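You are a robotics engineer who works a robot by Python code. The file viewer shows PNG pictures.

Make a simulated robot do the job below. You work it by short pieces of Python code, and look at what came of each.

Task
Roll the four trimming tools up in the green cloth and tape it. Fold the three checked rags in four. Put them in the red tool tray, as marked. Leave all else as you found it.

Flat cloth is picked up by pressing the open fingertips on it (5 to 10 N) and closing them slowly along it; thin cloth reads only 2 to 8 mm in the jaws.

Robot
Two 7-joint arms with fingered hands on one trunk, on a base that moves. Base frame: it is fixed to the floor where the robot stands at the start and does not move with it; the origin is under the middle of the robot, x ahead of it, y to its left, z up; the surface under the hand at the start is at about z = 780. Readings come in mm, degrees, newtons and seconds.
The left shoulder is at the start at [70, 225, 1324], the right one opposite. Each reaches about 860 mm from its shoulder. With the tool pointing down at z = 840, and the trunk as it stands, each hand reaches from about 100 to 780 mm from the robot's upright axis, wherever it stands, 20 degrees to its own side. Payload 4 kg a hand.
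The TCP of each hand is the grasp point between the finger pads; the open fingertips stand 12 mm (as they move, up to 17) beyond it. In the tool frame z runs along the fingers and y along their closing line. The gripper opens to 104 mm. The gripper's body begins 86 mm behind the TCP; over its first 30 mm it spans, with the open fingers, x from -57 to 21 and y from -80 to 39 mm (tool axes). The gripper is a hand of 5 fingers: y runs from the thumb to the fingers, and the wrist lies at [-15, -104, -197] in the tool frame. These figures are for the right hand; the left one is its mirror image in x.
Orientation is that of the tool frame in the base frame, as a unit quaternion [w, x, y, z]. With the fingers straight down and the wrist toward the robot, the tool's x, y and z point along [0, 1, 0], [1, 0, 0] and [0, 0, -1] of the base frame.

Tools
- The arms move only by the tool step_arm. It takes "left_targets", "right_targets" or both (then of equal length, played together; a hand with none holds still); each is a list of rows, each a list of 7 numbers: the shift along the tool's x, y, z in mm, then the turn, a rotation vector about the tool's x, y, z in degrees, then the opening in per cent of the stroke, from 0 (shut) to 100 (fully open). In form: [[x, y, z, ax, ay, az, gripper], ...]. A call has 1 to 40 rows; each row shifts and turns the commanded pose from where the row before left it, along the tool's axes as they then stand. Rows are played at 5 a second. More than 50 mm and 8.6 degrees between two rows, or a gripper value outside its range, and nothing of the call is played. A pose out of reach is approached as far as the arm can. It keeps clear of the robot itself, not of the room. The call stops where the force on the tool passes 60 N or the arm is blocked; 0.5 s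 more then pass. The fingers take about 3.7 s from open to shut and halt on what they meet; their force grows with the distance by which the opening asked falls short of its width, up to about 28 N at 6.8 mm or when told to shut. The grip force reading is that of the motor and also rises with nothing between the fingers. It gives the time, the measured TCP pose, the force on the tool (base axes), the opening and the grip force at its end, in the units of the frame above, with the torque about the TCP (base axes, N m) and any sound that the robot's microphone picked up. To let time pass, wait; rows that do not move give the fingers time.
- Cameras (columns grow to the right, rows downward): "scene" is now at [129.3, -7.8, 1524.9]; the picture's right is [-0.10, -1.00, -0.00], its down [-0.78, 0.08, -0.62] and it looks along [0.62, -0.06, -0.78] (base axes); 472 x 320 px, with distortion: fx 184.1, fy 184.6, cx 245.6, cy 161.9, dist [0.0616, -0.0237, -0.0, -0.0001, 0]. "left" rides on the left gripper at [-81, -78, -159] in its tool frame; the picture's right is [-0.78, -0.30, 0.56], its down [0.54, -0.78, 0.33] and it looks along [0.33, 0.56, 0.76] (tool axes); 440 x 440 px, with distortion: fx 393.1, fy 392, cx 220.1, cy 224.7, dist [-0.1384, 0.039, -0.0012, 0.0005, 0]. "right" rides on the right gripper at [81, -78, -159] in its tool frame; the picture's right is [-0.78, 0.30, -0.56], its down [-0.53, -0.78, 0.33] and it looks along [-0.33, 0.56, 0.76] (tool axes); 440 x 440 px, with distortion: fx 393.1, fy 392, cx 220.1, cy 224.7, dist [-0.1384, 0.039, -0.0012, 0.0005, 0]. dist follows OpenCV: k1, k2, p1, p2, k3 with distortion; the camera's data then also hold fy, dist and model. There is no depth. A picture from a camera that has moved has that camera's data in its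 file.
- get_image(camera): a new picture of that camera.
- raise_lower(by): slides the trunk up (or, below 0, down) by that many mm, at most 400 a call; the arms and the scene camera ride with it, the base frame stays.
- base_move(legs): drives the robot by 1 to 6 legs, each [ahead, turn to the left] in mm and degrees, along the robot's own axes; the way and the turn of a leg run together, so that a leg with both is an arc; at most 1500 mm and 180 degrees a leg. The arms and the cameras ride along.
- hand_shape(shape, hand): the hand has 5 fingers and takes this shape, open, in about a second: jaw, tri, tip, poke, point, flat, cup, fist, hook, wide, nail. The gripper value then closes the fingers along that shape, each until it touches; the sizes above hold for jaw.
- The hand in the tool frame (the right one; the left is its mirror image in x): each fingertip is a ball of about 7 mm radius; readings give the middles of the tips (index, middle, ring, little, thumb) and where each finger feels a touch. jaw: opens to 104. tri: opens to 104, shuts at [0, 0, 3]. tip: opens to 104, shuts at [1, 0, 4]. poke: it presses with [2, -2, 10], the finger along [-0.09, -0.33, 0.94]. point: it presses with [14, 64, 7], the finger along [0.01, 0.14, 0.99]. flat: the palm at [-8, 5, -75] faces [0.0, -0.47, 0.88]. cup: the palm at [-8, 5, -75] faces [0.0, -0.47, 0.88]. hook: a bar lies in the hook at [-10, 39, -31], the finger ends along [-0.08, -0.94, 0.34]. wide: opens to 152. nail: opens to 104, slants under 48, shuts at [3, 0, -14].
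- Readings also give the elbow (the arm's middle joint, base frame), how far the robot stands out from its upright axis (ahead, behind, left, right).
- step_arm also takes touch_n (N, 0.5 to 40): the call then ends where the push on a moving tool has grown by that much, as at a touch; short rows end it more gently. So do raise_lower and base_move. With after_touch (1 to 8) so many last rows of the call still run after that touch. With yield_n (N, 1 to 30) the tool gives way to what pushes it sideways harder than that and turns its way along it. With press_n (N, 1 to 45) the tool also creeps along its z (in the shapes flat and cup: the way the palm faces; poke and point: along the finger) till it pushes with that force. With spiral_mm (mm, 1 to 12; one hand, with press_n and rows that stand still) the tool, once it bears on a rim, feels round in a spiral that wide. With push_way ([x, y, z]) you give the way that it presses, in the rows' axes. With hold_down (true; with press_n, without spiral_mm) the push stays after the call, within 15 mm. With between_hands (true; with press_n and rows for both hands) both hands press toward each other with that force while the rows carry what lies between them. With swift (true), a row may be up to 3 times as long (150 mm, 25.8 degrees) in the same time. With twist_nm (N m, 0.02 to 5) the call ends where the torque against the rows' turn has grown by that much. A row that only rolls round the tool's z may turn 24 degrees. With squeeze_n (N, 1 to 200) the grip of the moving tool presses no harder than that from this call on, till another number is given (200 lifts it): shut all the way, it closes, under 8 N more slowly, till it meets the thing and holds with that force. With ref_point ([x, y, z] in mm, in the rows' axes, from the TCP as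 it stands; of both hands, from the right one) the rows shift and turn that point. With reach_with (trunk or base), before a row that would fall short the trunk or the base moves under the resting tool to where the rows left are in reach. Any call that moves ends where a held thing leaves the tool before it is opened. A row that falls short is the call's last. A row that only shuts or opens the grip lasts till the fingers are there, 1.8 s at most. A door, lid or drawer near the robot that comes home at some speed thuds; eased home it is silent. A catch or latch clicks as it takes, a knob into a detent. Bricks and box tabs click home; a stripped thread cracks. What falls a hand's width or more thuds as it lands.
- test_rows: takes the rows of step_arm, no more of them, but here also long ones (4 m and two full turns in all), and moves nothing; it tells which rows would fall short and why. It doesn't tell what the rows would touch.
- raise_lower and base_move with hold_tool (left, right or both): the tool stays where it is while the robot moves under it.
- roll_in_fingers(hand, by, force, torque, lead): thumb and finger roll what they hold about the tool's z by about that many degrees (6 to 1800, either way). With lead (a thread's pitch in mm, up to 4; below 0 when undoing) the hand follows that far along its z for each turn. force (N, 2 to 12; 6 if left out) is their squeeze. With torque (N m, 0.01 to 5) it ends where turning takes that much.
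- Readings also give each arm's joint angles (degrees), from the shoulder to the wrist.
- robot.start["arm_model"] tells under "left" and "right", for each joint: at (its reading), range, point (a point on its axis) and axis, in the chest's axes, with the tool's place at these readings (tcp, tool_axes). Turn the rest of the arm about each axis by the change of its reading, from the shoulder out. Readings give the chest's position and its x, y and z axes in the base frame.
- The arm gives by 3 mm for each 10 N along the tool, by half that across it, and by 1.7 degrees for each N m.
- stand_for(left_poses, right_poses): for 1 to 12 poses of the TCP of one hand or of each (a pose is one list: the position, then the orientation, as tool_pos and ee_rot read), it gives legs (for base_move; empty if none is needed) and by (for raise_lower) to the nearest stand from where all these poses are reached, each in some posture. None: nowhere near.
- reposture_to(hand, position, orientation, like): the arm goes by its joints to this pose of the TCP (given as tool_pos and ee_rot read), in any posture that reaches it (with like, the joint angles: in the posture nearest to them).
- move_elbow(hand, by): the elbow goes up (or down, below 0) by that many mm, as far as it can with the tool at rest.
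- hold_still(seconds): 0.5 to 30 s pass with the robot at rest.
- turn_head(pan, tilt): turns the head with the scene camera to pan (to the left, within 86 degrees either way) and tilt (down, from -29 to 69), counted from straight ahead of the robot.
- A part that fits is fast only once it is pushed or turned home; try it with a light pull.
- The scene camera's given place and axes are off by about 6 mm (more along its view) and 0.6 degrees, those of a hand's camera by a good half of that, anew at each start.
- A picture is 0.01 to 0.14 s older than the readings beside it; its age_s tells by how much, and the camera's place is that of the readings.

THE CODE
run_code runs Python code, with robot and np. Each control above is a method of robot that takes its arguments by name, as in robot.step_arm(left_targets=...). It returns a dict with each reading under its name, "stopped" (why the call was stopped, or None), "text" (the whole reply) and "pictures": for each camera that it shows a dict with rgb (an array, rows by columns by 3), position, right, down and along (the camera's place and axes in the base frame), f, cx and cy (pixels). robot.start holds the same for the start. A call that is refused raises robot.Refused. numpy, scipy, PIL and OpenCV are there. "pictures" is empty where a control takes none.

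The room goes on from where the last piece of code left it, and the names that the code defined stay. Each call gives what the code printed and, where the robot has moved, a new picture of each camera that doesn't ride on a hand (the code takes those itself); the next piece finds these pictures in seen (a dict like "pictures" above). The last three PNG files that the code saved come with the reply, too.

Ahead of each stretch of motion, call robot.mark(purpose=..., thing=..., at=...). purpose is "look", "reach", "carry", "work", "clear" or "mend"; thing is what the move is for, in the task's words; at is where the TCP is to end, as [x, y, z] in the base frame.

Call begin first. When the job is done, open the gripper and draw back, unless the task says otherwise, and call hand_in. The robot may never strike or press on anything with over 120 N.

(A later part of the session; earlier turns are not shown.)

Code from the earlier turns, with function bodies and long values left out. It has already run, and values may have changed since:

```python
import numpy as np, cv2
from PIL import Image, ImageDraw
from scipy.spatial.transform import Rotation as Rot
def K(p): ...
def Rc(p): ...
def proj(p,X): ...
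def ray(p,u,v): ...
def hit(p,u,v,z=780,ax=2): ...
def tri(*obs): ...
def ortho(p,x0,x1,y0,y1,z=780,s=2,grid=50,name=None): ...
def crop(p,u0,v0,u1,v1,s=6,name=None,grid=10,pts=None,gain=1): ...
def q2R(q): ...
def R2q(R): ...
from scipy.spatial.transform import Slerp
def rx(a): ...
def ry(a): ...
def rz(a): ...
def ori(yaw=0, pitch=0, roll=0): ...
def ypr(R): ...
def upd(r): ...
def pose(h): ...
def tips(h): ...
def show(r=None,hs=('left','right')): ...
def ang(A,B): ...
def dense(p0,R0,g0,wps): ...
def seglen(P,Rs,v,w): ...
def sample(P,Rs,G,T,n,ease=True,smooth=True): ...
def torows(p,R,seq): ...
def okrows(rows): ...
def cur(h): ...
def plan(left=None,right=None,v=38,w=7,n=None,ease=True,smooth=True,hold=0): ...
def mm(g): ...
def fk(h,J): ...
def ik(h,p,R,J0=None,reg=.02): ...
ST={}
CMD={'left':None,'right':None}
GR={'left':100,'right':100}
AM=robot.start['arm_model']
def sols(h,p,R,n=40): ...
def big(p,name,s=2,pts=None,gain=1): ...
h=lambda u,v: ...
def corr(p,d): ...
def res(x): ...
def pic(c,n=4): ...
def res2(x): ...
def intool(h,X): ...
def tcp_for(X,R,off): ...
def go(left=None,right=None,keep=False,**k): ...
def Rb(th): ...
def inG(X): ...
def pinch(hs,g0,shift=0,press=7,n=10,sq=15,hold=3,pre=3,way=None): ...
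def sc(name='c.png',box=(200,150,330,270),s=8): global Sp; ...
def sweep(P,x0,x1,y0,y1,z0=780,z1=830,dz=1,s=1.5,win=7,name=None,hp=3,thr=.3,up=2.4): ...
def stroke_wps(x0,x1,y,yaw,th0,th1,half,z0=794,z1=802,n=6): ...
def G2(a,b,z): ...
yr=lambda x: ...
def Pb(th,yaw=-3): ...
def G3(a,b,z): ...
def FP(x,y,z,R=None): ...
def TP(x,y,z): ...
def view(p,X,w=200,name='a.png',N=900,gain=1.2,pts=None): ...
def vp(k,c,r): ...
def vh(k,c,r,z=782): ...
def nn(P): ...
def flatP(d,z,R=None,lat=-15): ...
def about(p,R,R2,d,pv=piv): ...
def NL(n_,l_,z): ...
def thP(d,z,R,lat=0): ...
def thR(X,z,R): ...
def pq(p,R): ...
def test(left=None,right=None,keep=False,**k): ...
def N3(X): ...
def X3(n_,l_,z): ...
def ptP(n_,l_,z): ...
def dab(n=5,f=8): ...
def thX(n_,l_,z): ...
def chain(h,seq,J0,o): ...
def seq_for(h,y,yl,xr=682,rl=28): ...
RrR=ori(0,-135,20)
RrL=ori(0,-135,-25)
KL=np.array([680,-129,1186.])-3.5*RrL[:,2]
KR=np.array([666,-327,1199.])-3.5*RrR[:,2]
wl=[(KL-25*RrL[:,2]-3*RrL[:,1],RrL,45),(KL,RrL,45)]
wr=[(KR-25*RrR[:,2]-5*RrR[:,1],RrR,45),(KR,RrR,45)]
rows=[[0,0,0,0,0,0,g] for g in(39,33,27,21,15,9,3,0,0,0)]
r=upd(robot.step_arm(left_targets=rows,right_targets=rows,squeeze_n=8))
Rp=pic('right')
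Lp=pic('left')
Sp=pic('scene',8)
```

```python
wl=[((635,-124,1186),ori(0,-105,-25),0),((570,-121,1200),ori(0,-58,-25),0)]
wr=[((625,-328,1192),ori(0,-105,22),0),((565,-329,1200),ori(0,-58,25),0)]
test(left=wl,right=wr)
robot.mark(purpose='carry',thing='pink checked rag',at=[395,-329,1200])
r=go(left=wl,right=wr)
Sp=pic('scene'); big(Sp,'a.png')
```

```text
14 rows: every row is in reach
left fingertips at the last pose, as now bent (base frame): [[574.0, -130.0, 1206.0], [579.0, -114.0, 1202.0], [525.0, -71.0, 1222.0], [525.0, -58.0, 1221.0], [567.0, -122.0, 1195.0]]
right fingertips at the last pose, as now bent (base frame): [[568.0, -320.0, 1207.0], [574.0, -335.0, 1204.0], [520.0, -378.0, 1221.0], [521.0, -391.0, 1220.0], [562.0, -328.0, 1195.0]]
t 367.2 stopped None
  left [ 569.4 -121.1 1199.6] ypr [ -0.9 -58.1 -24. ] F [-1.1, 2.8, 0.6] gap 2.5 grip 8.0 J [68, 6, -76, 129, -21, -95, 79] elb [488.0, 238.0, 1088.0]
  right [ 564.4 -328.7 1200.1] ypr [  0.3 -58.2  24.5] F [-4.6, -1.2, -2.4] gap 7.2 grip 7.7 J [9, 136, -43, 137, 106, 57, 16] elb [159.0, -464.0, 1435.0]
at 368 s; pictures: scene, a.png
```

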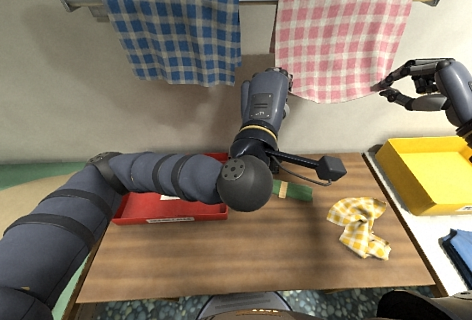

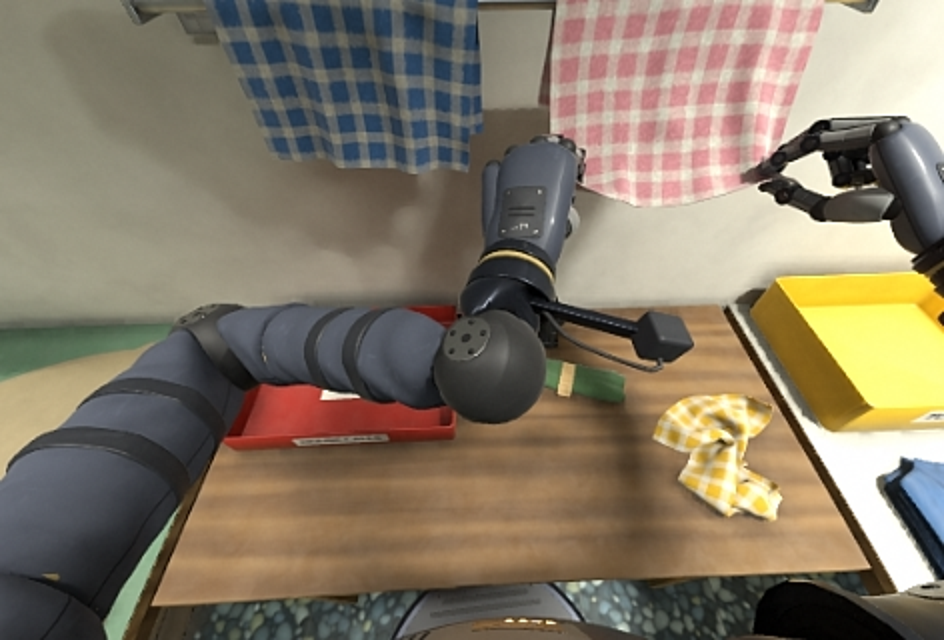

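```python
r=upd(robot.base_move(legs=[[-170,0]])); show(r); print(ST['robot x, y, heading'])
r=upd(robot.hold_still(seconds=1.0))
Sp=pic('scene'); Rp=pic('right'); Lp=pic('left'); big(Sp,'a.png'); big(Lp,'b.png'); big(Rp,'c.png')
```

```text
t 370.5 stopped None
  left [ 403.7 -122.  1198. ] ypr [ -1. -58. -24.] F [0.1, 3.1, 1.1] gap 2.5 grip 7.6 J [68, 6, -76, 129, -21, -95, 79] elb [320.0, 238.0, 1088.0]
  right [ 398.1 -329.4 1198.9] ypr [  0.  -58.2  24.7] F [-1.4, -0.2, -1.3] gap 7.2 grip 8.2 J [9, 136, -43, 137, 106, 57, 16] elb [-10.0, -464.0, 1434.0]
[-59.8, 1.4, -0.1]
at 373 s; pictures: scene, a.png, b.png, c.png
```

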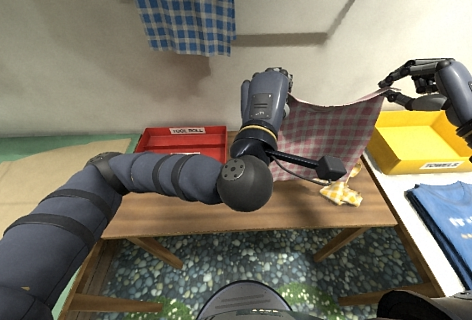

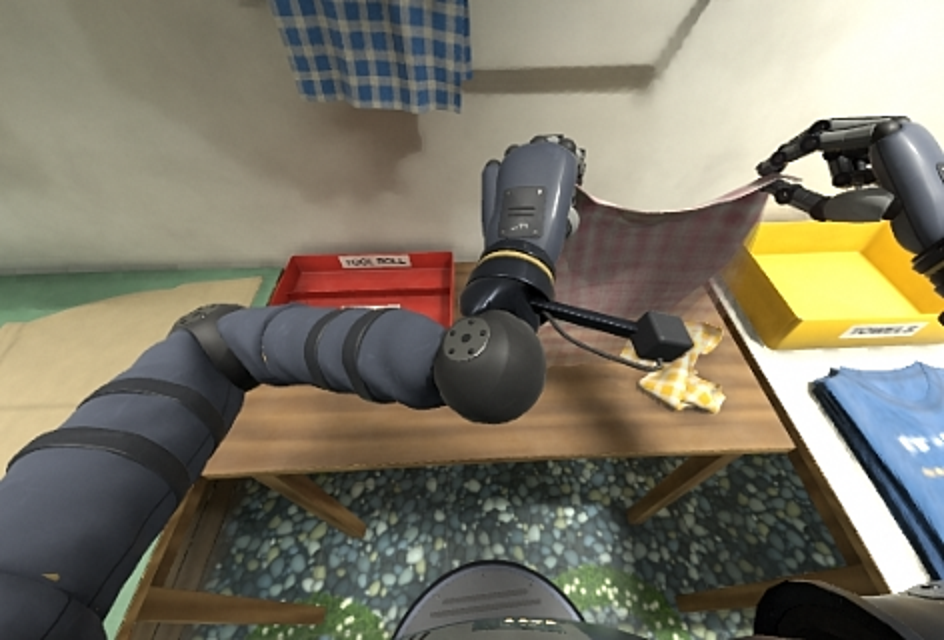

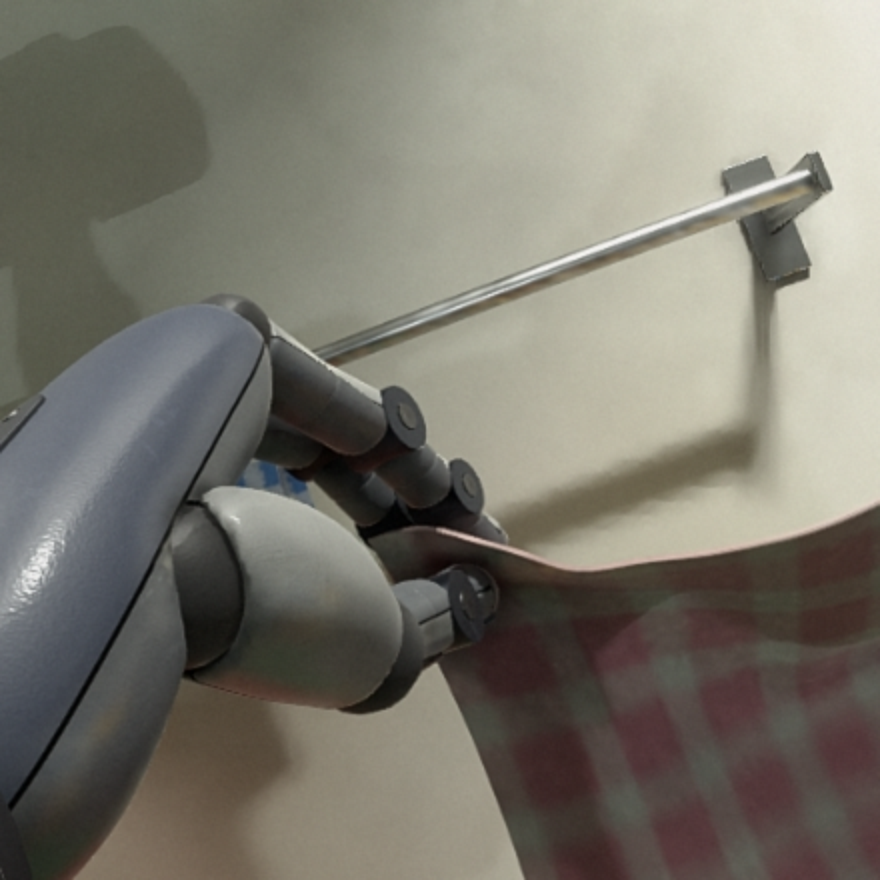

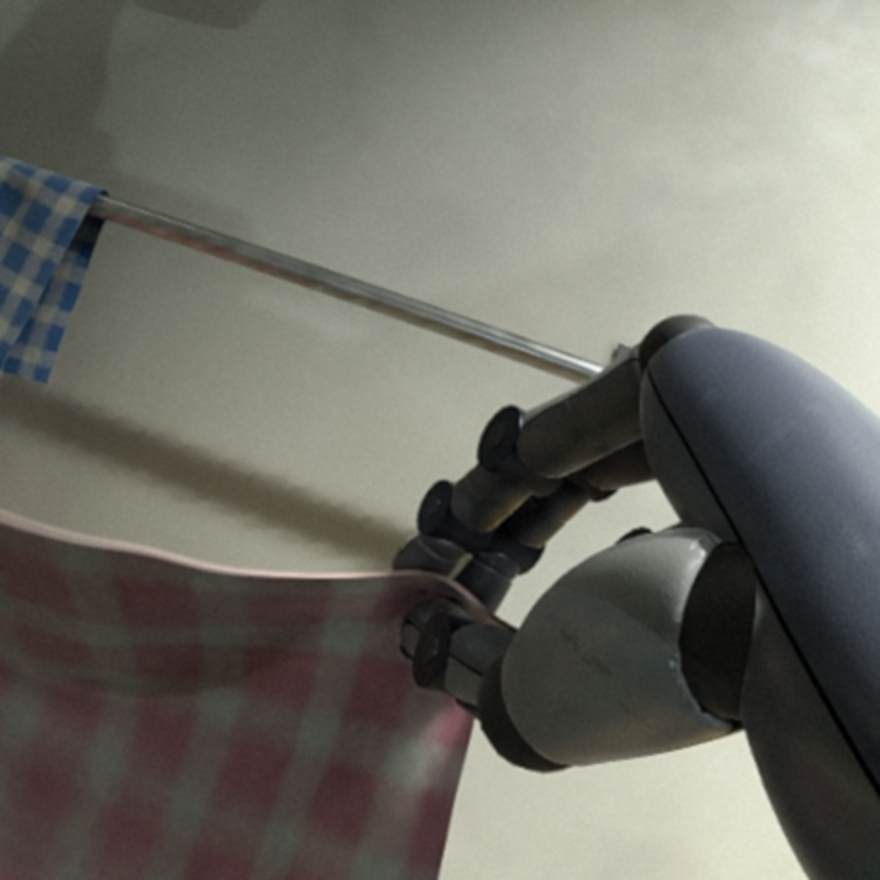

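```python
import time
ims=[]
for i in range(4):
    q=pic('scene',1); ims.append(crop(q,255,70,415,230,s=3,grid=20,gain=1.3)); time.sleep(0.3)
sheet=Image.new('RGB',(480*4,480))
for i,im in enumerate(ims): sheet.paste(im,(480*i,0))
sheet.save('a.png'); Sp=q
print(Sp['position'])
```

```text
[  72.1   -8.  1405.1]
at 376 s; pictures: a.png
```

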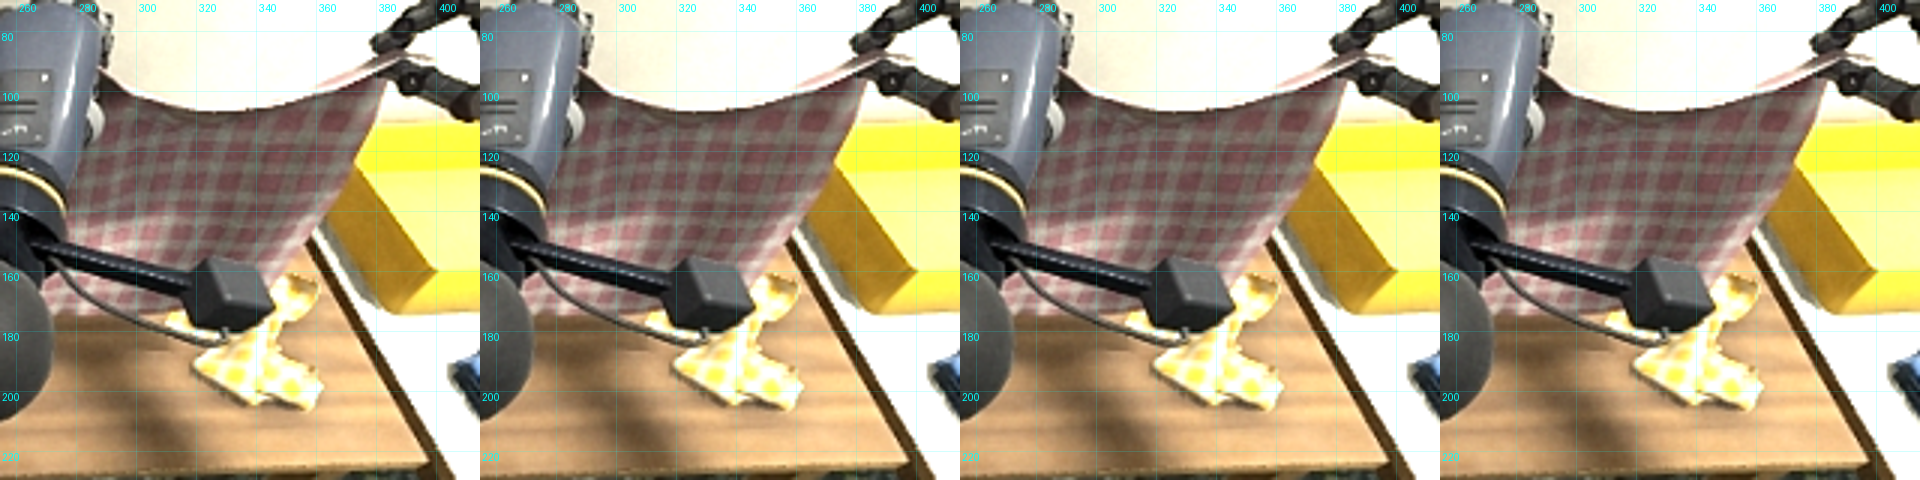

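```python
for x in(395,405,415): print(x,hit(Sp,285,174.5,x,0).round(),hit(Sp,325,106,x,0).round(),hit(Sp,346,160,x,0).round())
yc=-150; hw=108
def LR(x,z,pt,hw=hw,yc=yc,rl=25,g=0): return ((x,yc+hw,z),ori(0,pt,-rl),g),((x,yc-hw,z),ori(0,pt,rl),g)
def both(seq): 
    a=[LR(*s) if not isinstance(s,dict) else LR(**s) for s in seq]; return dict(left=[i[0] for i in a],right=[i[1] for i in a])
W=both([(470,1120,-35),(495,1060,-20),(470,1010,-12),(330,905,10),(400,880,25),(455,805,42)])
test(**W,v=48,w=8.4,ease=False)
```

```text
395 [ 395. -169.  917.] [ 395. -212. 1168.] [ 395. -346.  969.]
405 [ 405. -174.  902.] [ 405. -219. 1160.] [ 405. -357.  955.]
415 [ 415. -179.  887.] [ 415. -225. 1153.] [ 415. -367.  942.]
17 rows: right hand would fall short: row 16, 17 (row 16: joint 1, 2, 5 at its end (1 is at the shoulder); short by 7.0 mm and 1.0 degrees; another posture of the arm reaches the last pose; with reach_with the robot looks for a place from which the rows are in reach)
left fingertips at the last pose, as now bent (base frame): [[461.0, -51.0, 801.0], [456.0, -35.0, 795.0], [484.0, 9.0, 845.0], [484.0, 22.0, 845.0], [451.0, -43.0, 807.0]]
right fingertips at the last pose, as now bent (base frame): [[462.0, -249.0, 800.0], [457.0, -265.0, 795.0], [485.0, -308.0, 845.0], [483.0, -321.0, 845.0], [450.0, -257.0, 809.0]]
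at 376 s; pictures: scene
```

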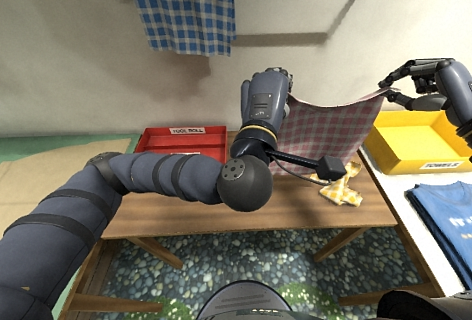

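```python
def manifold(h,p,R,J0,step=4,n=80):
    rg=np.array(AM[h]['range']); res={}
    for sgn in(1,-1):
        J=np.array(J0,float); prev=None; out=[]
        for i in range(n):
            def f(J): q,S,_=fk(h,J); return np.r_[q-p,3*np.degrees(Rot.from_matrix(R.T@S).as_rotvec())]
            Jm=np.array([(f(J+np.eye(7)[k]*.05)-f(J-np.eye(7)[k]*.05))/.1 for k in range(7)]).T
            v=np.linalg.svd(Jm)[2][-1]
            if prev is None: v=v*sgn*np.sign(v[np.argmax(abs(v))])
            elif v@prev<0: v=-v
            prev=v; J=J+step*v
            for _ in range(2): J=J-np.linalg.pinv(Jm)@f(J)
            if np.any(J<rg[:,0]) or np.any(J>rg[:,1]): break
            out.append((J.copy(),fk(h,J)[2][3]))
        res[sgn]=out
    return res
p,R=pose('right'); M=manifold('right',p,R,ST['right_joint angles'])
for s in M:
    for J,e in M[s][::5]: print(s,J.round(),e.round())
print(AM['right']['range'])
```

```text
1 [  6. 138. -42. 137. 106.  60.  16.] [  -2. -456. 1443.]
-1 [ 11. 134. -43. 137. 105.  55.  15.] [ -18. -471. 1426.]
-1 [ 24. 126. -47. 137. 104.  43.  11.] [ -51. -500. 1379.]
-1 [ 37. 120. -54. 137. 104.  33.   6.] [ -73. -519. 1333.]
-1 [ 52. 116. -64. 137. 106.  25.   2.] [ -86. -530. 1292.]
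-1 [ 67. 113. -74. 137. 109.  19.  -3.] [ -93. -535. 1257.]
-1 [ 80. 112. -84. 137. 114.  13. -11.] [ -96. -538. 1227.]
-1 [ 91. 112. -92. 137. 123.   9. -22.] [ -97. -538. 1204.]
-1 [ 98. 112. -97. 137. 135.   7. -34.] [ -97. -537. 1189.]
-1 [ 103.  113. -101.  137.  148.    6.  -48.] [ -96. -537. 1178.]
-1 [ 107.  113. -104.  137.  161.    5.  -62.] [ -96. -536. 1170.]
[[-66.0, 170.0], [-23.0, 147.0], [-147.0, 147.0], [2.0, 144.0], [-164.0, 164.0], [-115.0, 115.0], [-172.0, 172.0]]
at 376 s; pictures: none, as the robot has not moved
```

```python
def cont(h,p0,R0,p1,R1,J,n=8):
    for t in np.linspace(0,1,n+1)[1:]:
        J,e=ik(h,p0*(1-t)+p1*t,Slerp([0,1],Rot.from_matrix([R0,R1]))(t).as_matrix(),J)
    return J,e
for tgt in[(490,1120,-58),(490,1110,-35),(490,1110,-70)]:
    w_=LR(*tgt)[1]; J,e=cont('right',p,R,np.array(w_[0],float),w_[1],np.array(ST['right_joint angles'])); print(tgt,J.round(),e)
    M=manifold('right',np.array(w_[0],float),w_[1],J,n=140)
    for s in M:
        for J_,e_ in M[s][::10]: print('   ',s,J_.round(),e_.round())
```

```text
(490, 1120, -58) [-34. 126.  -1. 128. 124.  61.  -8.] 0.0023430703388838945
    1 [-34. 128.  -2. 128. 125.  63.  -6.] [ 141. -485. 1363.]
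    -1 [-34. 123.   1. 128. 124.  59.  -9.] [ 128. -501. 1345.]
    -1 [-44. 103.  21. 128. 126.  41. -25.] [  80. -545. 1253.]
(490, 1110, -35) [-23. 143.  -8. 127. 133.  41.  14.] 0.0010587441125110922
    1 [-24. 145.  -9. 127. 132.  42.  17.] [ 136. -418. 1444.]
    -1 [-23. 140.  -7. 127. 134.  39.  12.] [ 127. -438. 1431.]
    -1 [-22. 122.   3. 127. 149.  27. -16.] [  94. -504. 1363.]
(490, 1110, -70) [-50. 120.   9. 123. 114.  72. -14.] 0.0038548856061274266
    1 [-49. 122.   7. 123. 115.  74. -13.] [ 157. -503. 1308.]
    1 [-49. 146.  -8. 123. 126.  96.   0.] [ 230. -410. 1370.]
    -1 [-51. 118.  11. 123. 113.  70. -15.] [ 143. -515. 1291.]
at 376 s; pictures: none, as the robot has not moved
```

```python
def tq(seq,h='right',**k):
    W=both(seq); rows,_=plan(**{h:W[h]},v=48,w=8.4,ease=False); t=robot.test_rows(**{h+'_targets':rows[h][:40]})['text'].split('\n')[0]; print(len(rows[h]),t[:200])
CMD['left']=CMD['right']=None
tail=[(470,1010,-12),(330,905,10),(400,880,25),(455,805,42)]
tq([(480,1100,-70),(495,1070,-40)]+tail)
tq([(500,1100,-85),(495,1070,-40)]+tail)
tq([(520,1150,-45),(520,1080,-20)]+tail)
tq([(470,1120,-35),(495,1060,-20),(470,1010,-12),(330,905,0),(400,880,12),(455,805,25)])
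for rl in(10,0): tq([dict(x=x,z=z,pt=pt,rl=rl) for x,z,pt in [(470,1120,-35),(495,1060,-20)]+tail])
```

```text
23 right hand would fall short: row 22, 23 (row 22: joint 1, 2, 5 at its end (1 is at the shoulder); short by 8.0 mm and 1.0 degrees; another posture of the arm reaches the last pose; with reach_with the
26 right hand would fall short: row 25, 26 (row 25: joint 1, 2, 5 at its end (1 is at the shoulder); short by 8.0 mm and 1.0 degrees; another posture of the arm reaches the last pose; with reach_with the
22 right hand would fall short: row 21, 22 (row 21: joint 1, 2, 5 at its end (1 is at the shoulder); short by 11.0 mm and 2.0 degrees; another posture of the arm reaches the last pose; with reach_with th
16 right hand would fall short: row 16 (row 16: joint 1, 5 at its end (1 is at the shoulder); short by 31.0 mm and 4.0 degrees; another posture of the arm reaches the last pose; with reach_with the robot
17 right hand would fall short: row 5, 6, 13, 14, 15, 16, 17 (row 5: joint 2, 5 at its end (1 is at the shoulder); short by 9.0 mm and 3.0 degrees; another posture of the arm reaches the last pose; with 
18 right hand would fall short: row 4, 5, 6, 7, 9, 14, 15, 16, 17, 18 (row 4: joint 2, 5 at its end (1 is at the shoulder); short by 7.0 mm and 2.0 degrees; another posture of the arm reaches the last po
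at 376 s; pictures: scene
```

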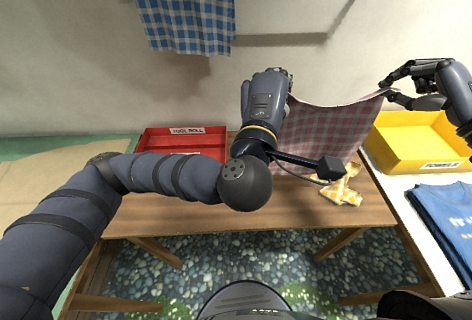

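```python
Jc=np.array(ST['right_joint angles']); p,R=pose('right')
pf,Rf_,_=fk('right',Jc); print('model err',pf-p)
Jn,e=ik('right',pf,Rf_,[110,113,-105,137,0,-6,100],reg=.005); print(Jn.round(),e)
M=manifold('right',pf,Rf_,Jn,n=200)
def dev(J0,J1):
    P=np.array([fk('right',J0*(1-t)+J1*t)[0] for t in np.linspace(0,1,21)])-pf
    A=max(ang(fk('right',J0*(1-t)+J1*t)[1],Rf_) for t in np.linspace(0,1,21))
    return P[np.argmax(np.linalg.norm(P,axis=1))].round(),round(A)
for s in M:
    for J_,e_ in M[s][::8]: print(s,J_.round(),e_.round(),dev(Jc,J_))
```

```text
model err [-0.3 -0.1 -0.4]
[ 111.  113. -106.  137.   -1.   -5.  100.] 7.075563681353651e-05
1 [ 110.  113. -106.  137.   -4.   -5.  102.] [ -95. -535. 1163.] (array([-65.,  12., -33.]), 15)
1 [ 105.  113. -102.  137.  -25.   -5.  125.] [ -96. -536. 1174.] (array([-74.,  22., -51.]), 21)
1 [ 98. 112. -97. 137. -46.  -7. 147.] [ -97. -537. 1190.] (array([-82.,  28., -73.]), 27)
1 [ 84. 112. -86. 137. -64. -12. 166.] [ -97. -538. 1220.] (array([-91.,  35., -92.]), 34)
-1 [ 111.  113. -107.  137.    2.   -5.   97.] [ -95. -535. 1160.] (array([-63.,   8., -29.]), 14)
-1 [ 116.  114. -110.  137.   24.   -5.   74.] [ -94. -534. 1150.] (array([-55.,  -9., -11.]), 8)
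-1 [ 122.  115. -114.  137.   45.   -7.   52.] [ -92. -531. 1134.] (array([-48., -32.,   1.]), 4)
-1 [ 133.  118. -122.  137.   64.  -12.   31.] [ -85. -524. 1104.] (array([-46., -60.,   6.]), 7)
-1 [ 152.  125. -132.  137.   74.  -24.   16.] [ -63. -502. 1042.] (array([-56., -94.,   8.]), 13)
at 376 s; pictures: none, as the robot has not moved
```

```python
Jn,e=ik('right',pf,Rf_,[-28,55,48,137,74,-24,16],reg=.005); print(Jn.round(),e)
M=manifold('right',pf,Rf_,Jn,n=200)
def dev(J0,J1,p1=None):
    p1=pf if p1 is None else p1
    ts=np.linspace(0,1,21); F=[fk('right',J0*(1-t)+J1*t) for t in ts]
    P=np.array([f[0]-pf for f in F]); A=max(ang(f[1],Rf_) for f in F)
    pl=pose('left')[0]; D=[np.linalg.norm(f[0]-pl) for f in F]
    return P[np.argmax(np.linalg.norm(P,axis=1))].round(),round(A),'sep',round(min(D)),round(max(D))
for s in M:
    for J_,e_ in M[s][::4]: print(s,J_.round(),e_.round(),dev(Jc,J_))
```

```text
[-28.  55.  48. 137.  74. -24.  16.] 5.295054152073434e-06
1 [-26.  53.  47. 137.  75. -26.  15.] [ -59. -499. 1034.] (array([ -7., 169., -10.]), 28, 'sep', 42, 208)
1 [-16.  47.  44. 137.  76. -35.  10.] [ -35. -476.  997.] (array([ -5., 166.,  -3.]), 28, 'sep', 43, 208)
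1 [ -7.  40.  42. 137.  76. -45.   6.] [  -4. -447.  962.] (array([ -4., 166.,   5.]), 27, 'sep', 43, 208)
1 [  2.  32.  42. 137.  74. -56.   2.] [  33. -412.  936.] (array([ -4., 166.,  16.]), 27, 'sep', 44, 208)
1 [ 10.  24.  43. 137.  73. -66.  -1.] [  75. -374.  919.] (array([ -4., 167.,  29.]), 28, 'sep', 46, 208)
1 [ 18.  17.  45. 137.  70. -77.  -5.] [ 118. -335.  914.] (array([ -5., 167.,  45.]), 29, 'sep', 48, 208)
1 [ 26.  10.  48. 137.  67. -87.  -9.] [ 162. -295.  922.] (array([ -5., 165.,  64.]), 31, 'sep', 52, 208)
1 [ 34.   3.  52. 137.  64. -97. -14.] [ 202. -259.  940.] (array([ -7., 160.,  87.]), 33, 'sep', 59, 210)
1 [  42.   -3.   57.  137.   59. -107.  -19.] [ 238. -226.  968.] (array([ -9., 151., 114.]), 36, 'sep', 65, 230)
-1 [-31.  56.  49. 137.  73. -22.  17.] [ -67. -507. 1053.] (array([ -8., 171., -12.]), 29, 'sep', 41, 208)
-1 [-41.  60.  55. 137.  69. -16.  24.] [ -80. -519. 1086.] (array([-13., 177., -17.]), 31, 'sep', 38, 208)
-1 [-49.  63.  60. 137.  62. -11.  33.] [ -87. -526. 1110.] (array([-20., 185., -20.]), 34, 'sep', 38, 208)
-1 [-55.  64.  64. 137.  52.  -8.  44.] [ -90. -530. 1126.] (array([-29., 192., -22.]), 37, 'sep', 41, 208)
-1 [-59.  65.  66. 137.  42.  -7.  55.] [ -92. -532. 1137.] (array([-38., 199., -25.]), 39, 'sep', 46, 208)
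-1 [-62.  66.  69. 137.  32.  -6.  66.] [ -93. -533. 1145.] (array([-47., 205., -29.]), 42, 'sep', 51, 208)
-1 [-65.  66.  71. 137.  21.  -5.  77.] [ -94. -534. 1151.] (array([-57., 210., -33.]), 45, 'sep', 57, 208)
at 376 s; pictures: none, as the robot has not moved
```

```python
def allsol(h,P,R,n=60,seed=0):
    rg=np.array(AM[h]['range']); rs=np.random.RandomState(seed); out=[]
    for i in range(n):
        J,e=ik(h,P,R,rg[:,0]+rs.rand(7)*(rg[:,1]-rg[:,0]),reg=.004)
        if e<.5: out.append((J,fk(h,J)[2][3],np.min(np.minimum(J-rg[:,0],rg[:,1]-J))))
    return out
for dz in(0,-100):
  for pt,rl in[(42,25),(42,40),(-45,25)]:
    S=allsol('right',np.array([455,-258,805-dz]),ori(0,pt,rl),n=40)
    S=[s for s in S if s[0][5]>0 or s[0][1]>90]
    S.sort(key=lambda s:-s[2]); print(dz,pt,rl)
    for s in S[:5]: print('    ',s[0].round(),s[1].round(),round(s[2]))
```

```text
0 42 25
     [  53.   47.  -66.   72.  -92.   74. -146.] [ 206. -453. 1070.] 26
     [  51.   46.  -61.   72.  -95.   76. -146.] [ 203. -450. 1060.] 26
     [  49.   45.  -59.   72.  -97.   77. -146.] [ 201. -448. 1055.] 26
     [  49.   45.  -58.   72.  -97.   78. -146.] [ 201. -447. 1054.] 26
     [  67.   49.  -90.   72.  -78.   64. -147.] [ 224. -460. 1117.] 25
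0 42 40
     [  41.   48.  -50.   72.  -88.   72. -146.] [ 174. -459. 1040.] 26
     [  42.   48.  -51.   72.  -88.   72. -146.] [ 174. -459. 1041.] 26
     [  43.   48.  -53.   72.  -87.   71. -146.] [ 175. -461. 1044.] 26
     [  58.   53.  -81.   72.  -70.   60. -149.] [ 195. -475. 1096.] 23
     [  61.   53.  -86.   72.  -67.   58. -150.] [ 199. -476. 1105.] 22
0 -45 25
     [-14.  27.  -2.  98. -53.  15.  94.] [ -45. -372.  916.] 46
     [-14.  30.  -5.  98. -41.  13.  85.] [ -42. -387.  923.] 46
     [-12.  40. -16.  98.  22.  11.  30.] [ -25. -432.  952.] 46
     [ 32.  63. -85.  98.  94.  44. -13.] [  97. -511. 1067.] 46
     [ -0.  55. -41.  98.  75.  25. -10.] [  24. -488. 1007.] 46
-100 42 25
     [  74.   54.  -84.   82.  -79.   75. -140.] [ 213. -480. 1151.] 32
     [  78.   54.  -90.   82.  -76.   73. -141.] [ 215. -480. 1162.] 31
     [  87.   53. -104.   82.  -70.   67. -142.] [ 221. -478. 1190.] 30
     [  56.   49.  -55.   82.  -94.   88. -139.] [ 203. -466. 1088.] 27
     [  55.   49.  -54.   82.  -94.   88. -139.] [ 203. -465. 1087.] 27
-100 42 40
     [  47.   53.  -46.   82.  -87.   81. -137.] [ 173. -479. 1073.] 34
     [  46.   52.  -45.   82.  -87.   81. -137.] [ 173. -478. 1070.] 34
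     [  65.   58.  -76.   82.  -72.   69. -139.] [ 183. -497. 1132.] 33
     [  68.   59.  -81.   82.  -70.   67. -140.] [ 185. -498. 1141.] 32
     [  80.   59.  -98.   82.  -62.   61. -142.] [ 193. -498. 1171.] 30
-100 -45 25
     [-12.  55. -16. 115. 117.  10. -53.] [ -14. -491. 1011.] 29
     [ 35.  75. -79. 115. 108.  37. -25.] [  73. -538. 1122.] 29
     [ 30.  74. -73. 115. 108.  36. -26.] [  68. -538. 1116.] 29
     [ 48.  75. -95. 115. 109.  41. -23.] [  87. -538. 1135.] 29
     [ 49.  75. -95. 115. 109.  41. -23.] [  88. -538. 1136.] 29
at 376 s; pictures: none, as the robot has not moved
```

```python
import inspect
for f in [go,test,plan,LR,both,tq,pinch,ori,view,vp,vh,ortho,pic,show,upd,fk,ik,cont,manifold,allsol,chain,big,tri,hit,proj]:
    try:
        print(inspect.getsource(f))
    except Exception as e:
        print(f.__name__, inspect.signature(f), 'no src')
show()
```

```text
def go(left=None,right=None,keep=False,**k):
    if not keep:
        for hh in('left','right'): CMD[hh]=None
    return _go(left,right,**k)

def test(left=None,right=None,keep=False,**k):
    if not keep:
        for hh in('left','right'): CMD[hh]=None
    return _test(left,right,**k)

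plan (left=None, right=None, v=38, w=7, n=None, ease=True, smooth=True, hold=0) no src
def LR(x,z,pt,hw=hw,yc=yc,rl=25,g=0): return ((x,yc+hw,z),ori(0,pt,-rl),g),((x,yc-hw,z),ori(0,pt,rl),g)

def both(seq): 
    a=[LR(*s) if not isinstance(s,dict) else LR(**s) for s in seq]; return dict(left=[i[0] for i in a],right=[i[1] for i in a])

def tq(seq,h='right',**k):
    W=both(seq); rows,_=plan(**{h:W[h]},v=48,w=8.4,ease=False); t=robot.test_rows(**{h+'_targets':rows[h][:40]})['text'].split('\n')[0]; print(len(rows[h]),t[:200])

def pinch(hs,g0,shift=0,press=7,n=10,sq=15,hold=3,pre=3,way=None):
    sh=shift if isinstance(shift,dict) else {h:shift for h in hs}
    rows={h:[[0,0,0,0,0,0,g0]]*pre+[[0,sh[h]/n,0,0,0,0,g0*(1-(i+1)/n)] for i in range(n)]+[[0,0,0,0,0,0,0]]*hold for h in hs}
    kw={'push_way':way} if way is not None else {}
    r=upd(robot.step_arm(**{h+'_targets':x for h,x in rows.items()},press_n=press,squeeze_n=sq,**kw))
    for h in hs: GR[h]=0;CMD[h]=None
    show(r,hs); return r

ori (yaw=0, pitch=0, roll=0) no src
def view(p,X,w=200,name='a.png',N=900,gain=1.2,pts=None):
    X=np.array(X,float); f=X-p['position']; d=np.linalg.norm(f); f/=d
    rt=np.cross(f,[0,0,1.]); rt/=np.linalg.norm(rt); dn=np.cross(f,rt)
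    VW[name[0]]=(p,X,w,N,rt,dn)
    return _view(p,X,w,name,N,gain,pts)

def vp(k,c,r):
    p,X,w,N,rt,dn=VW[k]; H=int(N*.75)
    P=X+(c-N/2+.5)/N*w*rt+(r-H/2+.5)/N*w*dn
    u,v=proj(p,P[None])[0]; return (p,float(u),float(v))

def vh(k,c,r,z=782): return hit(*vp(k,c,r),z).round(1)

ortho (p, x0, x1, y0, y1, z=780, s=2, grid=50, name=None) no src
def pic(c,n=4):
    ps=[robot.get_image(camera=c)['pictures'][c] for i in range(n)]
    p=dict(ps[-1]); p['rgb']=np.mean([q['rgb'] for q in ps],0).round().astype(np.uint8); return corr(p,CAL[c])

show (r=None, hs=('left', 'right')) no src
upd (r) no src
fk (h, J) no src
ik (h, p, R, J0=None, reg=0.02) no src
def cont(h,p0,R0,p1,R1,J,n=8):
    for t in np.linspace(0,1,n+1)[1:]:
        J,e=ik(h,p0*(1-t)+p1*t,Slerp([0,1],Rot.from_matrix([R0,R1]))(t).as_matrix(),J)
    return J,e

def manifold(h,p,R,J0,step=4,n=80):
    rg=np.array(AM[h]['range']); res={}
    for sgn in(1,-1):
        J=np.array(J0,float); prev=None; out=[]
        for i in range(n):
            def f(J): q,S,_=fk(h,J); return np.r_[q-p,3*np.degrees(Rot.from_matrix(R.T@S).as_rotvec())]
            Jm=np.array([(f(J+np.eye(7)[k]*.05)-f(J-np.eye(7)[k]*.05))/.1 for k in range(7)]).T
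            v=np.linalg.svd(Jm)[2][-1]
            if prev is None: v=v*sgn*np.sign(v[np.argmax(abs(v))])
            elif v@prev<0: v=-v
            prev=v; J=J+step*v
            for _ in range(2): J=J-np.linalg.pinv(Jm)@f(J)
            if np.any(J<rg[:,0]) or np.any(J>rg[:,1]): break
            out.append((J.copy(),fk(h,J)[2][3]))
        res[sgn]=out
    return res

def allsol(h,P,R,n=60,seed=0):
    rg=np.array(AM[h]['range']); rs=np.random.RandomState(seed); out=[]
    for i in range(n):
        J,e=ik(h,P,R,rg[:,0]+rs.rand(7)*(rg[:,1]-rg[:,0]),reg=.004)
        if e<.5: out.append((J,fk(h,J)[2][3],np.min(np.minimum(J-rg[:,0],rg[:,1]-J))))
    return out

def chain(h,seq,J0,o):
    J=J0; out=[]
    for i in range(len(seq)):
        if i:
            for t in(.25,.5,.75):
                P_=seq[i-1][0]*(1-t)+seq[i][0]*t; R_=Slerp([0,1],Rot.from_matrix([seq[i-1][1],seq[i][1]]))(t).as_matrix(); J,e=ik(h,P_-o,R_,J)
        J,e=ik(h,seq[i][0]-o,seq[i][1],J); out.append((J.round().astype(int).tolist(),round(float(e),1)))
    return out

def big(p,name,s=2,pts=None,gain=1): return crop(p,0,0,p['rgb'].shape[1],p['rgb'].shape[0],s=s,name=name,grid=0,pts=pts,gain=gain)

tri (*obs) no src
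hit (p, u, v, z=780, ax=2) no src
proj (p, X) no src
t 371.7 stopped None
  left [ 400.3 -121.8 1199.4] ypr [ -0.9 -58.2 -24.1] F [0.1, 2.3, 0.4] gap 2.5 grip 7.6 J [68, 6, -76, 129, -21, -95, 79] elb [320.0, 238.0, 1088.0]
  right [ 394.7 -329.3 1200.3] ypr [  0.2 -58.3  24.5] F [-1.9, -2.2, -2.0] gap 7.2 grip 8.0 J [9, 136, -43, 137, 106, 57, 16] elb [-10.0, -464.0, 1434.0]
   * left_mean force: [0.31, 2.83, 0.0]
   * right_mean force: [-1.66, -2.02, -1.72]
at 376 s; pictures: none, as the robot has not moved
```

```python
ps=pic('scene'); big(ps,'s.png')
pl=pic('left'); big(pl,'l.png'); pr=pic('right'); big(pr,'r.png')
print(AM['right']['range'],AM['left']['range'])
print(ST.keys() if hasattr(ST,'keys') else ST)
```

```text
[[-66.0, 170.0], [-23.0, 147.0], [-147.0, 147.0], [2.0, 144.0], [-164.0, 164.0], [-115.0, 115.0], [-172.0, 172.0]] [[-66.0, 170.0], [-23.0, 147.0], [-147.0, 147.0], [2.0, 144.0], [-164.0, 164.0], [-115.0, 115.0], [-172.0, 172.0]]
dict_keys(['stopped', 'text', 'time', 'left_tool_pos', 'left_ee_rot', 'left_force', 'left_wrist_torque', 'left_finger_gap', 'left_grip_force', 'left_shape', 'left_fingertips', 'left_joint angles', 'left_elbow', 'right_tool_pos', 'right_ee_rot', 'right_force', 'right_wrist_torque', 'right_finger_gap', 'right_grip_force', 'right_shape', 'right_fingertips', 'right_joint angles', 'right_elbow', 'trunk travel left (down, up)', 'robot x, y, heading', 'stands out', 'chest position', 'chest axes', 'head pan, tilt', 'arm_model', "left joints allow a turn about the tool's z of", "right joints allow a turn about the tool's z of", 'left_touch', 'stopped in row 7 (left hand)', 'left_mean force', 'right_mean force', 'right_touch', 'stopped in row 4 (left hand)', 'stopped in row 9 (right hand)', 'stopped in row 1 (left hand)', 'stopped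 in row 5 (right hand)', 'stopped in row 9 (left hand)', 'stopped in row 5 (left hand)', 'right_still pressing with', 'left_still pressing with', 'left hand out of reach, approached as far as the arm can'])
at 376 s; pictures: s.png, l.png, r.png
```

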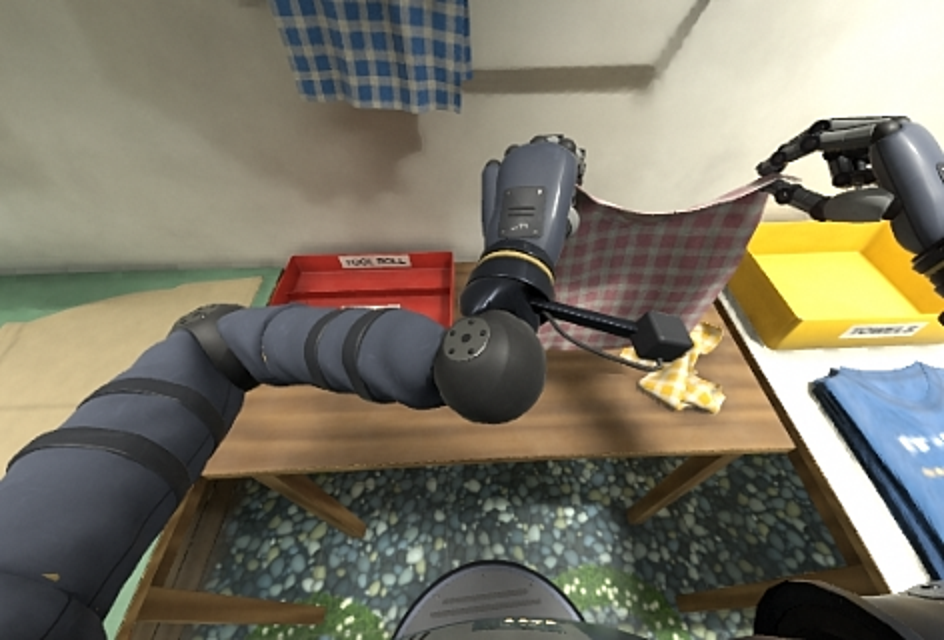

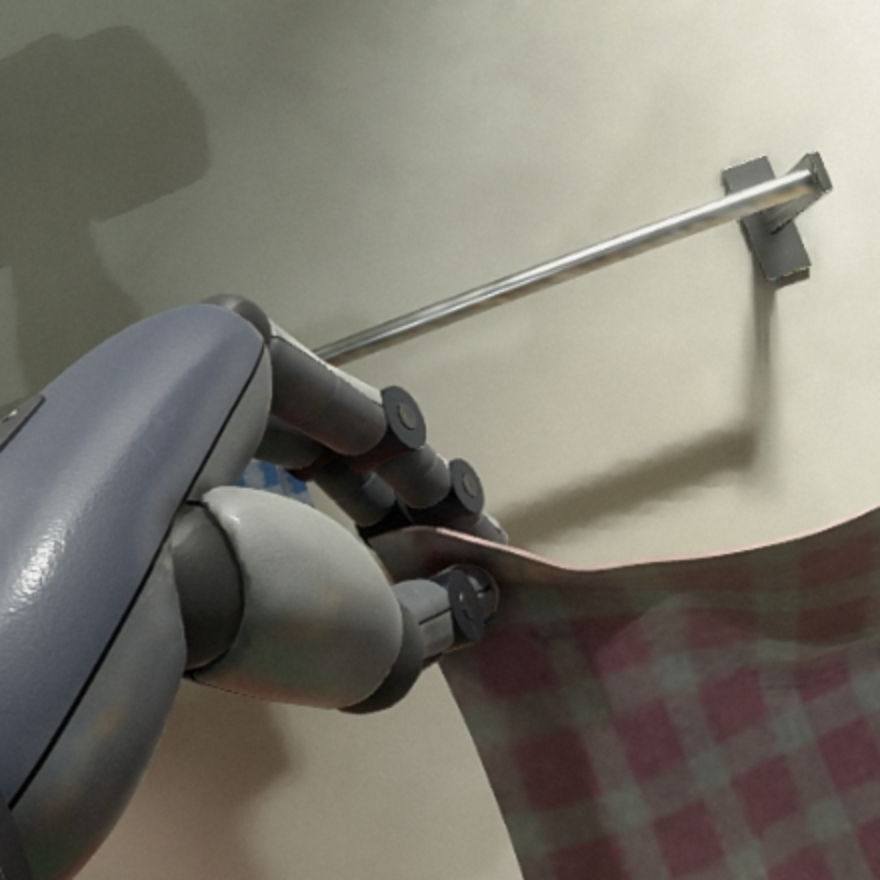

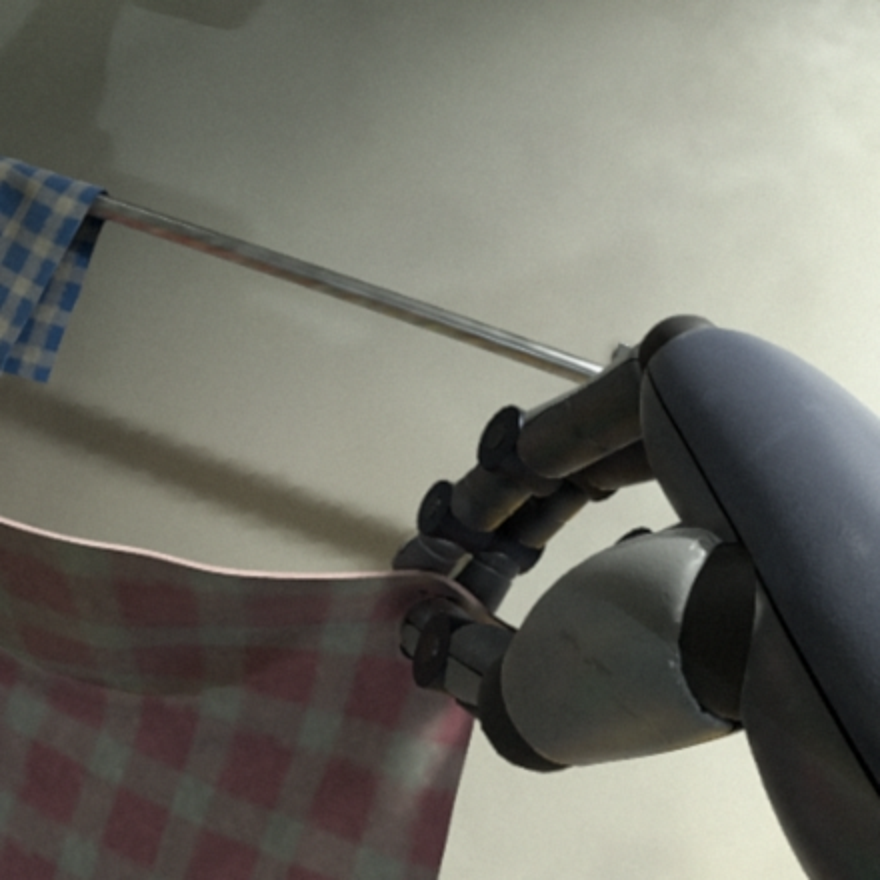

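```python
for nm,seq in dict(A=[(345,1110,-55),(360,1060,-52),(490,930,-45),(440,895,-45),(365,805,-45)],
                   A2=[(345,1110,-50),(360,1060,-45),(490,930,-35),(440,895,-35),(365,805,-35)],
                   B=[(470,1120,-35),(495,1060,-20),(470,1010,-12),(330,905,10),(400,880,25),(455,805,42)],
                   B40=[dict(x=a,z=b,pt=c,rl=d) for a,b,c,d in[(470,1120,-35,25),(495,1060,-20,28),(470,1010,-12,30),(330,905,10,35),(400,880,25,38),(455,805,38,40)]]).items():
    print(nm)
    for hh in('left','right'):
        for k in CMD: CMD[k]=None
        tq(seq,hh)
```

```text
A
15 left hand would fall short: row 3 (row 3: joint 4 at its end (1 is at the shoulder); short by 22.0 mm and 1.0 degrees; another posture of the arm reaches the last pose; with reach_with the robot looks
15 right hand would fall short: row 1, 2, 3 (row 1: joint 4 at its end (1 is at the shoulder); short by 7.0 mm and 0.0 degrees; another posture of the arm reaches the last pose; with reach_with the robot
A2
15 left hand would fall short: row 3 (row 3: joint 4 at its end (1 is at the shoulder); short by 28.0 mm and 2.0 degrees; another posture of the arm reaches the last pose; with reach_with the robot looks
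15 right hand would fall short: row 1, 2, 3, 14, 15 (row 1: joint 4 at its end (1 is at the shoulder); short by 7.0 mm and 0.0 degrees; another posture of the arm reaches the last pose; with reach_with t
B
17 every row is in reach
17 right hand would fall short: row 16, 17 (row 16: joint 1, 2, 5 at its end (1 is at the shoulder); short by 7.0 mm and 1.0 degrees; another posture of the arm reaches the last pose; with reach_with the
B40
16 every row is in reach
16 right hand would fall short: row 15, 16 (row 15: joint 1, 2 at its end (1 is at the shoulder); short by 5.0 mm and 1.0 degrees; another posture of the arm reaches the last pose; with reach_with the ro
at 376 s; pictures: scene
```

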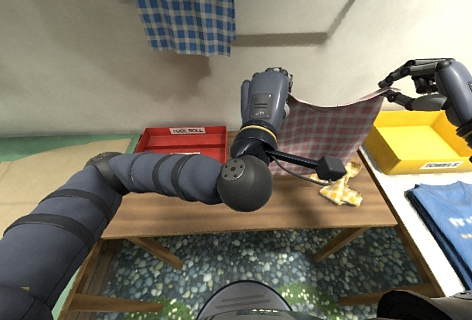

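```python
for dx in (60,100,140):
  for pf in (-45,-35):
    seq=[(340+dx,1110,-55),(355+dx,1060,-52),(490+dx,930,pf),(440+dx,895,pf),(365+dx,805,pf)]
    print(dx,pf)
    for hh in('left','right'):
        for k in CMD: CMD[k]=None
        tq(seq,hh)
```

```text
60 -45
14 every row is in reach
13 every row is in reach
60 -35
14 every row is in reach
13 every row is in reach
100 -45
14 every row is in reach
13 every row is in reach
100 -35
14 every row is in reach
13 every row is in reach
140 -45
14 every row is in reach
14 every row is in reach
140 -35
14 every row is in reach
14 every row is in reach
at 376 s; pictures: scene
```

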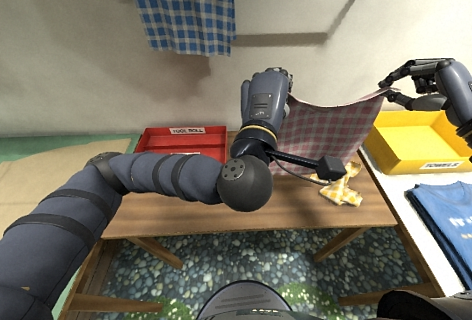

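```python
robot.mark(purpose='carry',thing='pink checked rag',at=[340,-150,1105])
r=upd(robot.base_move(legs=[[-70,0]])); show(r)
if not r['stopped']:
    W=both([(340,1105,-52)]); print(test(**W))
```

```text
t 377.6 stopped None
  left [ 332.4 -121.6 1198.6] ypr [ -1.1 -58.1 -24. ] F [-1.0, 1.6, 1.3] gap 2.5 grip 7.5 J [68, 6, -76, 129, -21, -95, 79] elb [250.0, 238.0, 1088.0]
  right [ 326.7 -329.2 1199.5] ypr [  0.  -58.2  24.7] F [-2.7, -2.5, -1.9] gap 7.2 grip 8.2 J [9, 136, -43, 137, 106, 57, 16] elb [-80.0, -464.0, 1434.0]
5 rows: every row is in reach
left fingertips at the last pose, as now bent (base frame): [[341.0, -51.0, 1112.0], [348.0, -35.0, 1108.0], [296.0, 9.0, 1132.0], [296.0, 22.0, 1132.0], [337.0, -43.0, 1102.0]]
right fingertips at the last pose, as now bent (base frame): [[343.0, -249.0, 1113.0], [348.0, -265.0, 1108.0], [297.0, -308.0, 1133.0], [297.0, -321.0, 1131.0], [335.0, -257.0, 1101.0]]
{'stopped': None, 'text': 'every row is in reach\nleft fingertips at the last pose, as now bent (base frame): [[341.0, -51.0, 1112.0], [348.0, -35.0, 1108.0], [296.0, 9.0, 1132.0], [296.0, 22.0, 1132.0], [337.0, -43.0, 1102.0]]\nright fingertips at the last pose, as now bent (base frame): [[343.0, -249.0, 1113.0], [348.0, -265.0, 1108.0], [297.0, -308.0, 1133.0], [297.0, -321.0, 1131.0], [335.0, -257.0, 1101.0]]', 'every row is in reach': '', 'left fingertips at the last pose, as now bent (base frame)': [[341.0, -51.0, 1112.0], [348.0, -35.0, 1108.0], [296.0, 9.0, 1132.0], [296.0, 22.0, 1132.0], [337.0, -43.0, 1102.0]], 'right fingertips at the last pose, as now bent (base frame)': [[343.0, -249.0, 1113.0], [348.0, -265.0, 1108.0], [297.0, -308.0, 1133.0], [297.0, -321.0, 1131.0], [335.0, -257.0, 1101.0]], 'pictures': {}}
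at 378 s; pictures: scene
```

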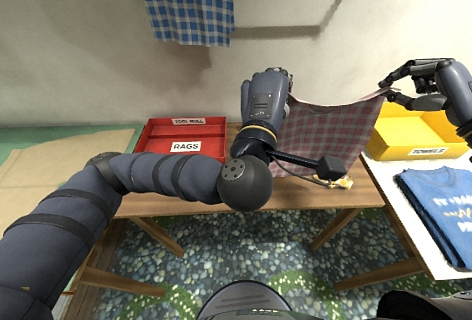

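```python
W=both([(335,1100,-52)]); r=go(**W)
ps=pic('scene'); view(ps,[345,-150,900],600,'a.png')
pl=pic('left'); big(pl,'l.png'); pr=pic('right'); big(pr,'r.png')
```

```text
t 381.9 stopped None
  left [ 333.2  -42.1 1100.6] ypr [  0.1 -52.  -24.7] F [-1.3, 0.7, 0.4] gap 2.5 grip 7.8 J [56, 25, -81, 138, -26, -87, 87] elb [201.0, 345.0, 1039.0]
  right [ 333.7 -257.9 1100.3] ypr [  0.  -52.1  25.3] F [-1.2, -2.9, -1.5] gap 7.2 grip 8.0 J [-11, 115, -25, 142, 120, 53, -16] elb [-18.0, -527.0, 1334.0]
at 382 s; pictures: scene, a.png, l.png, r.png
```

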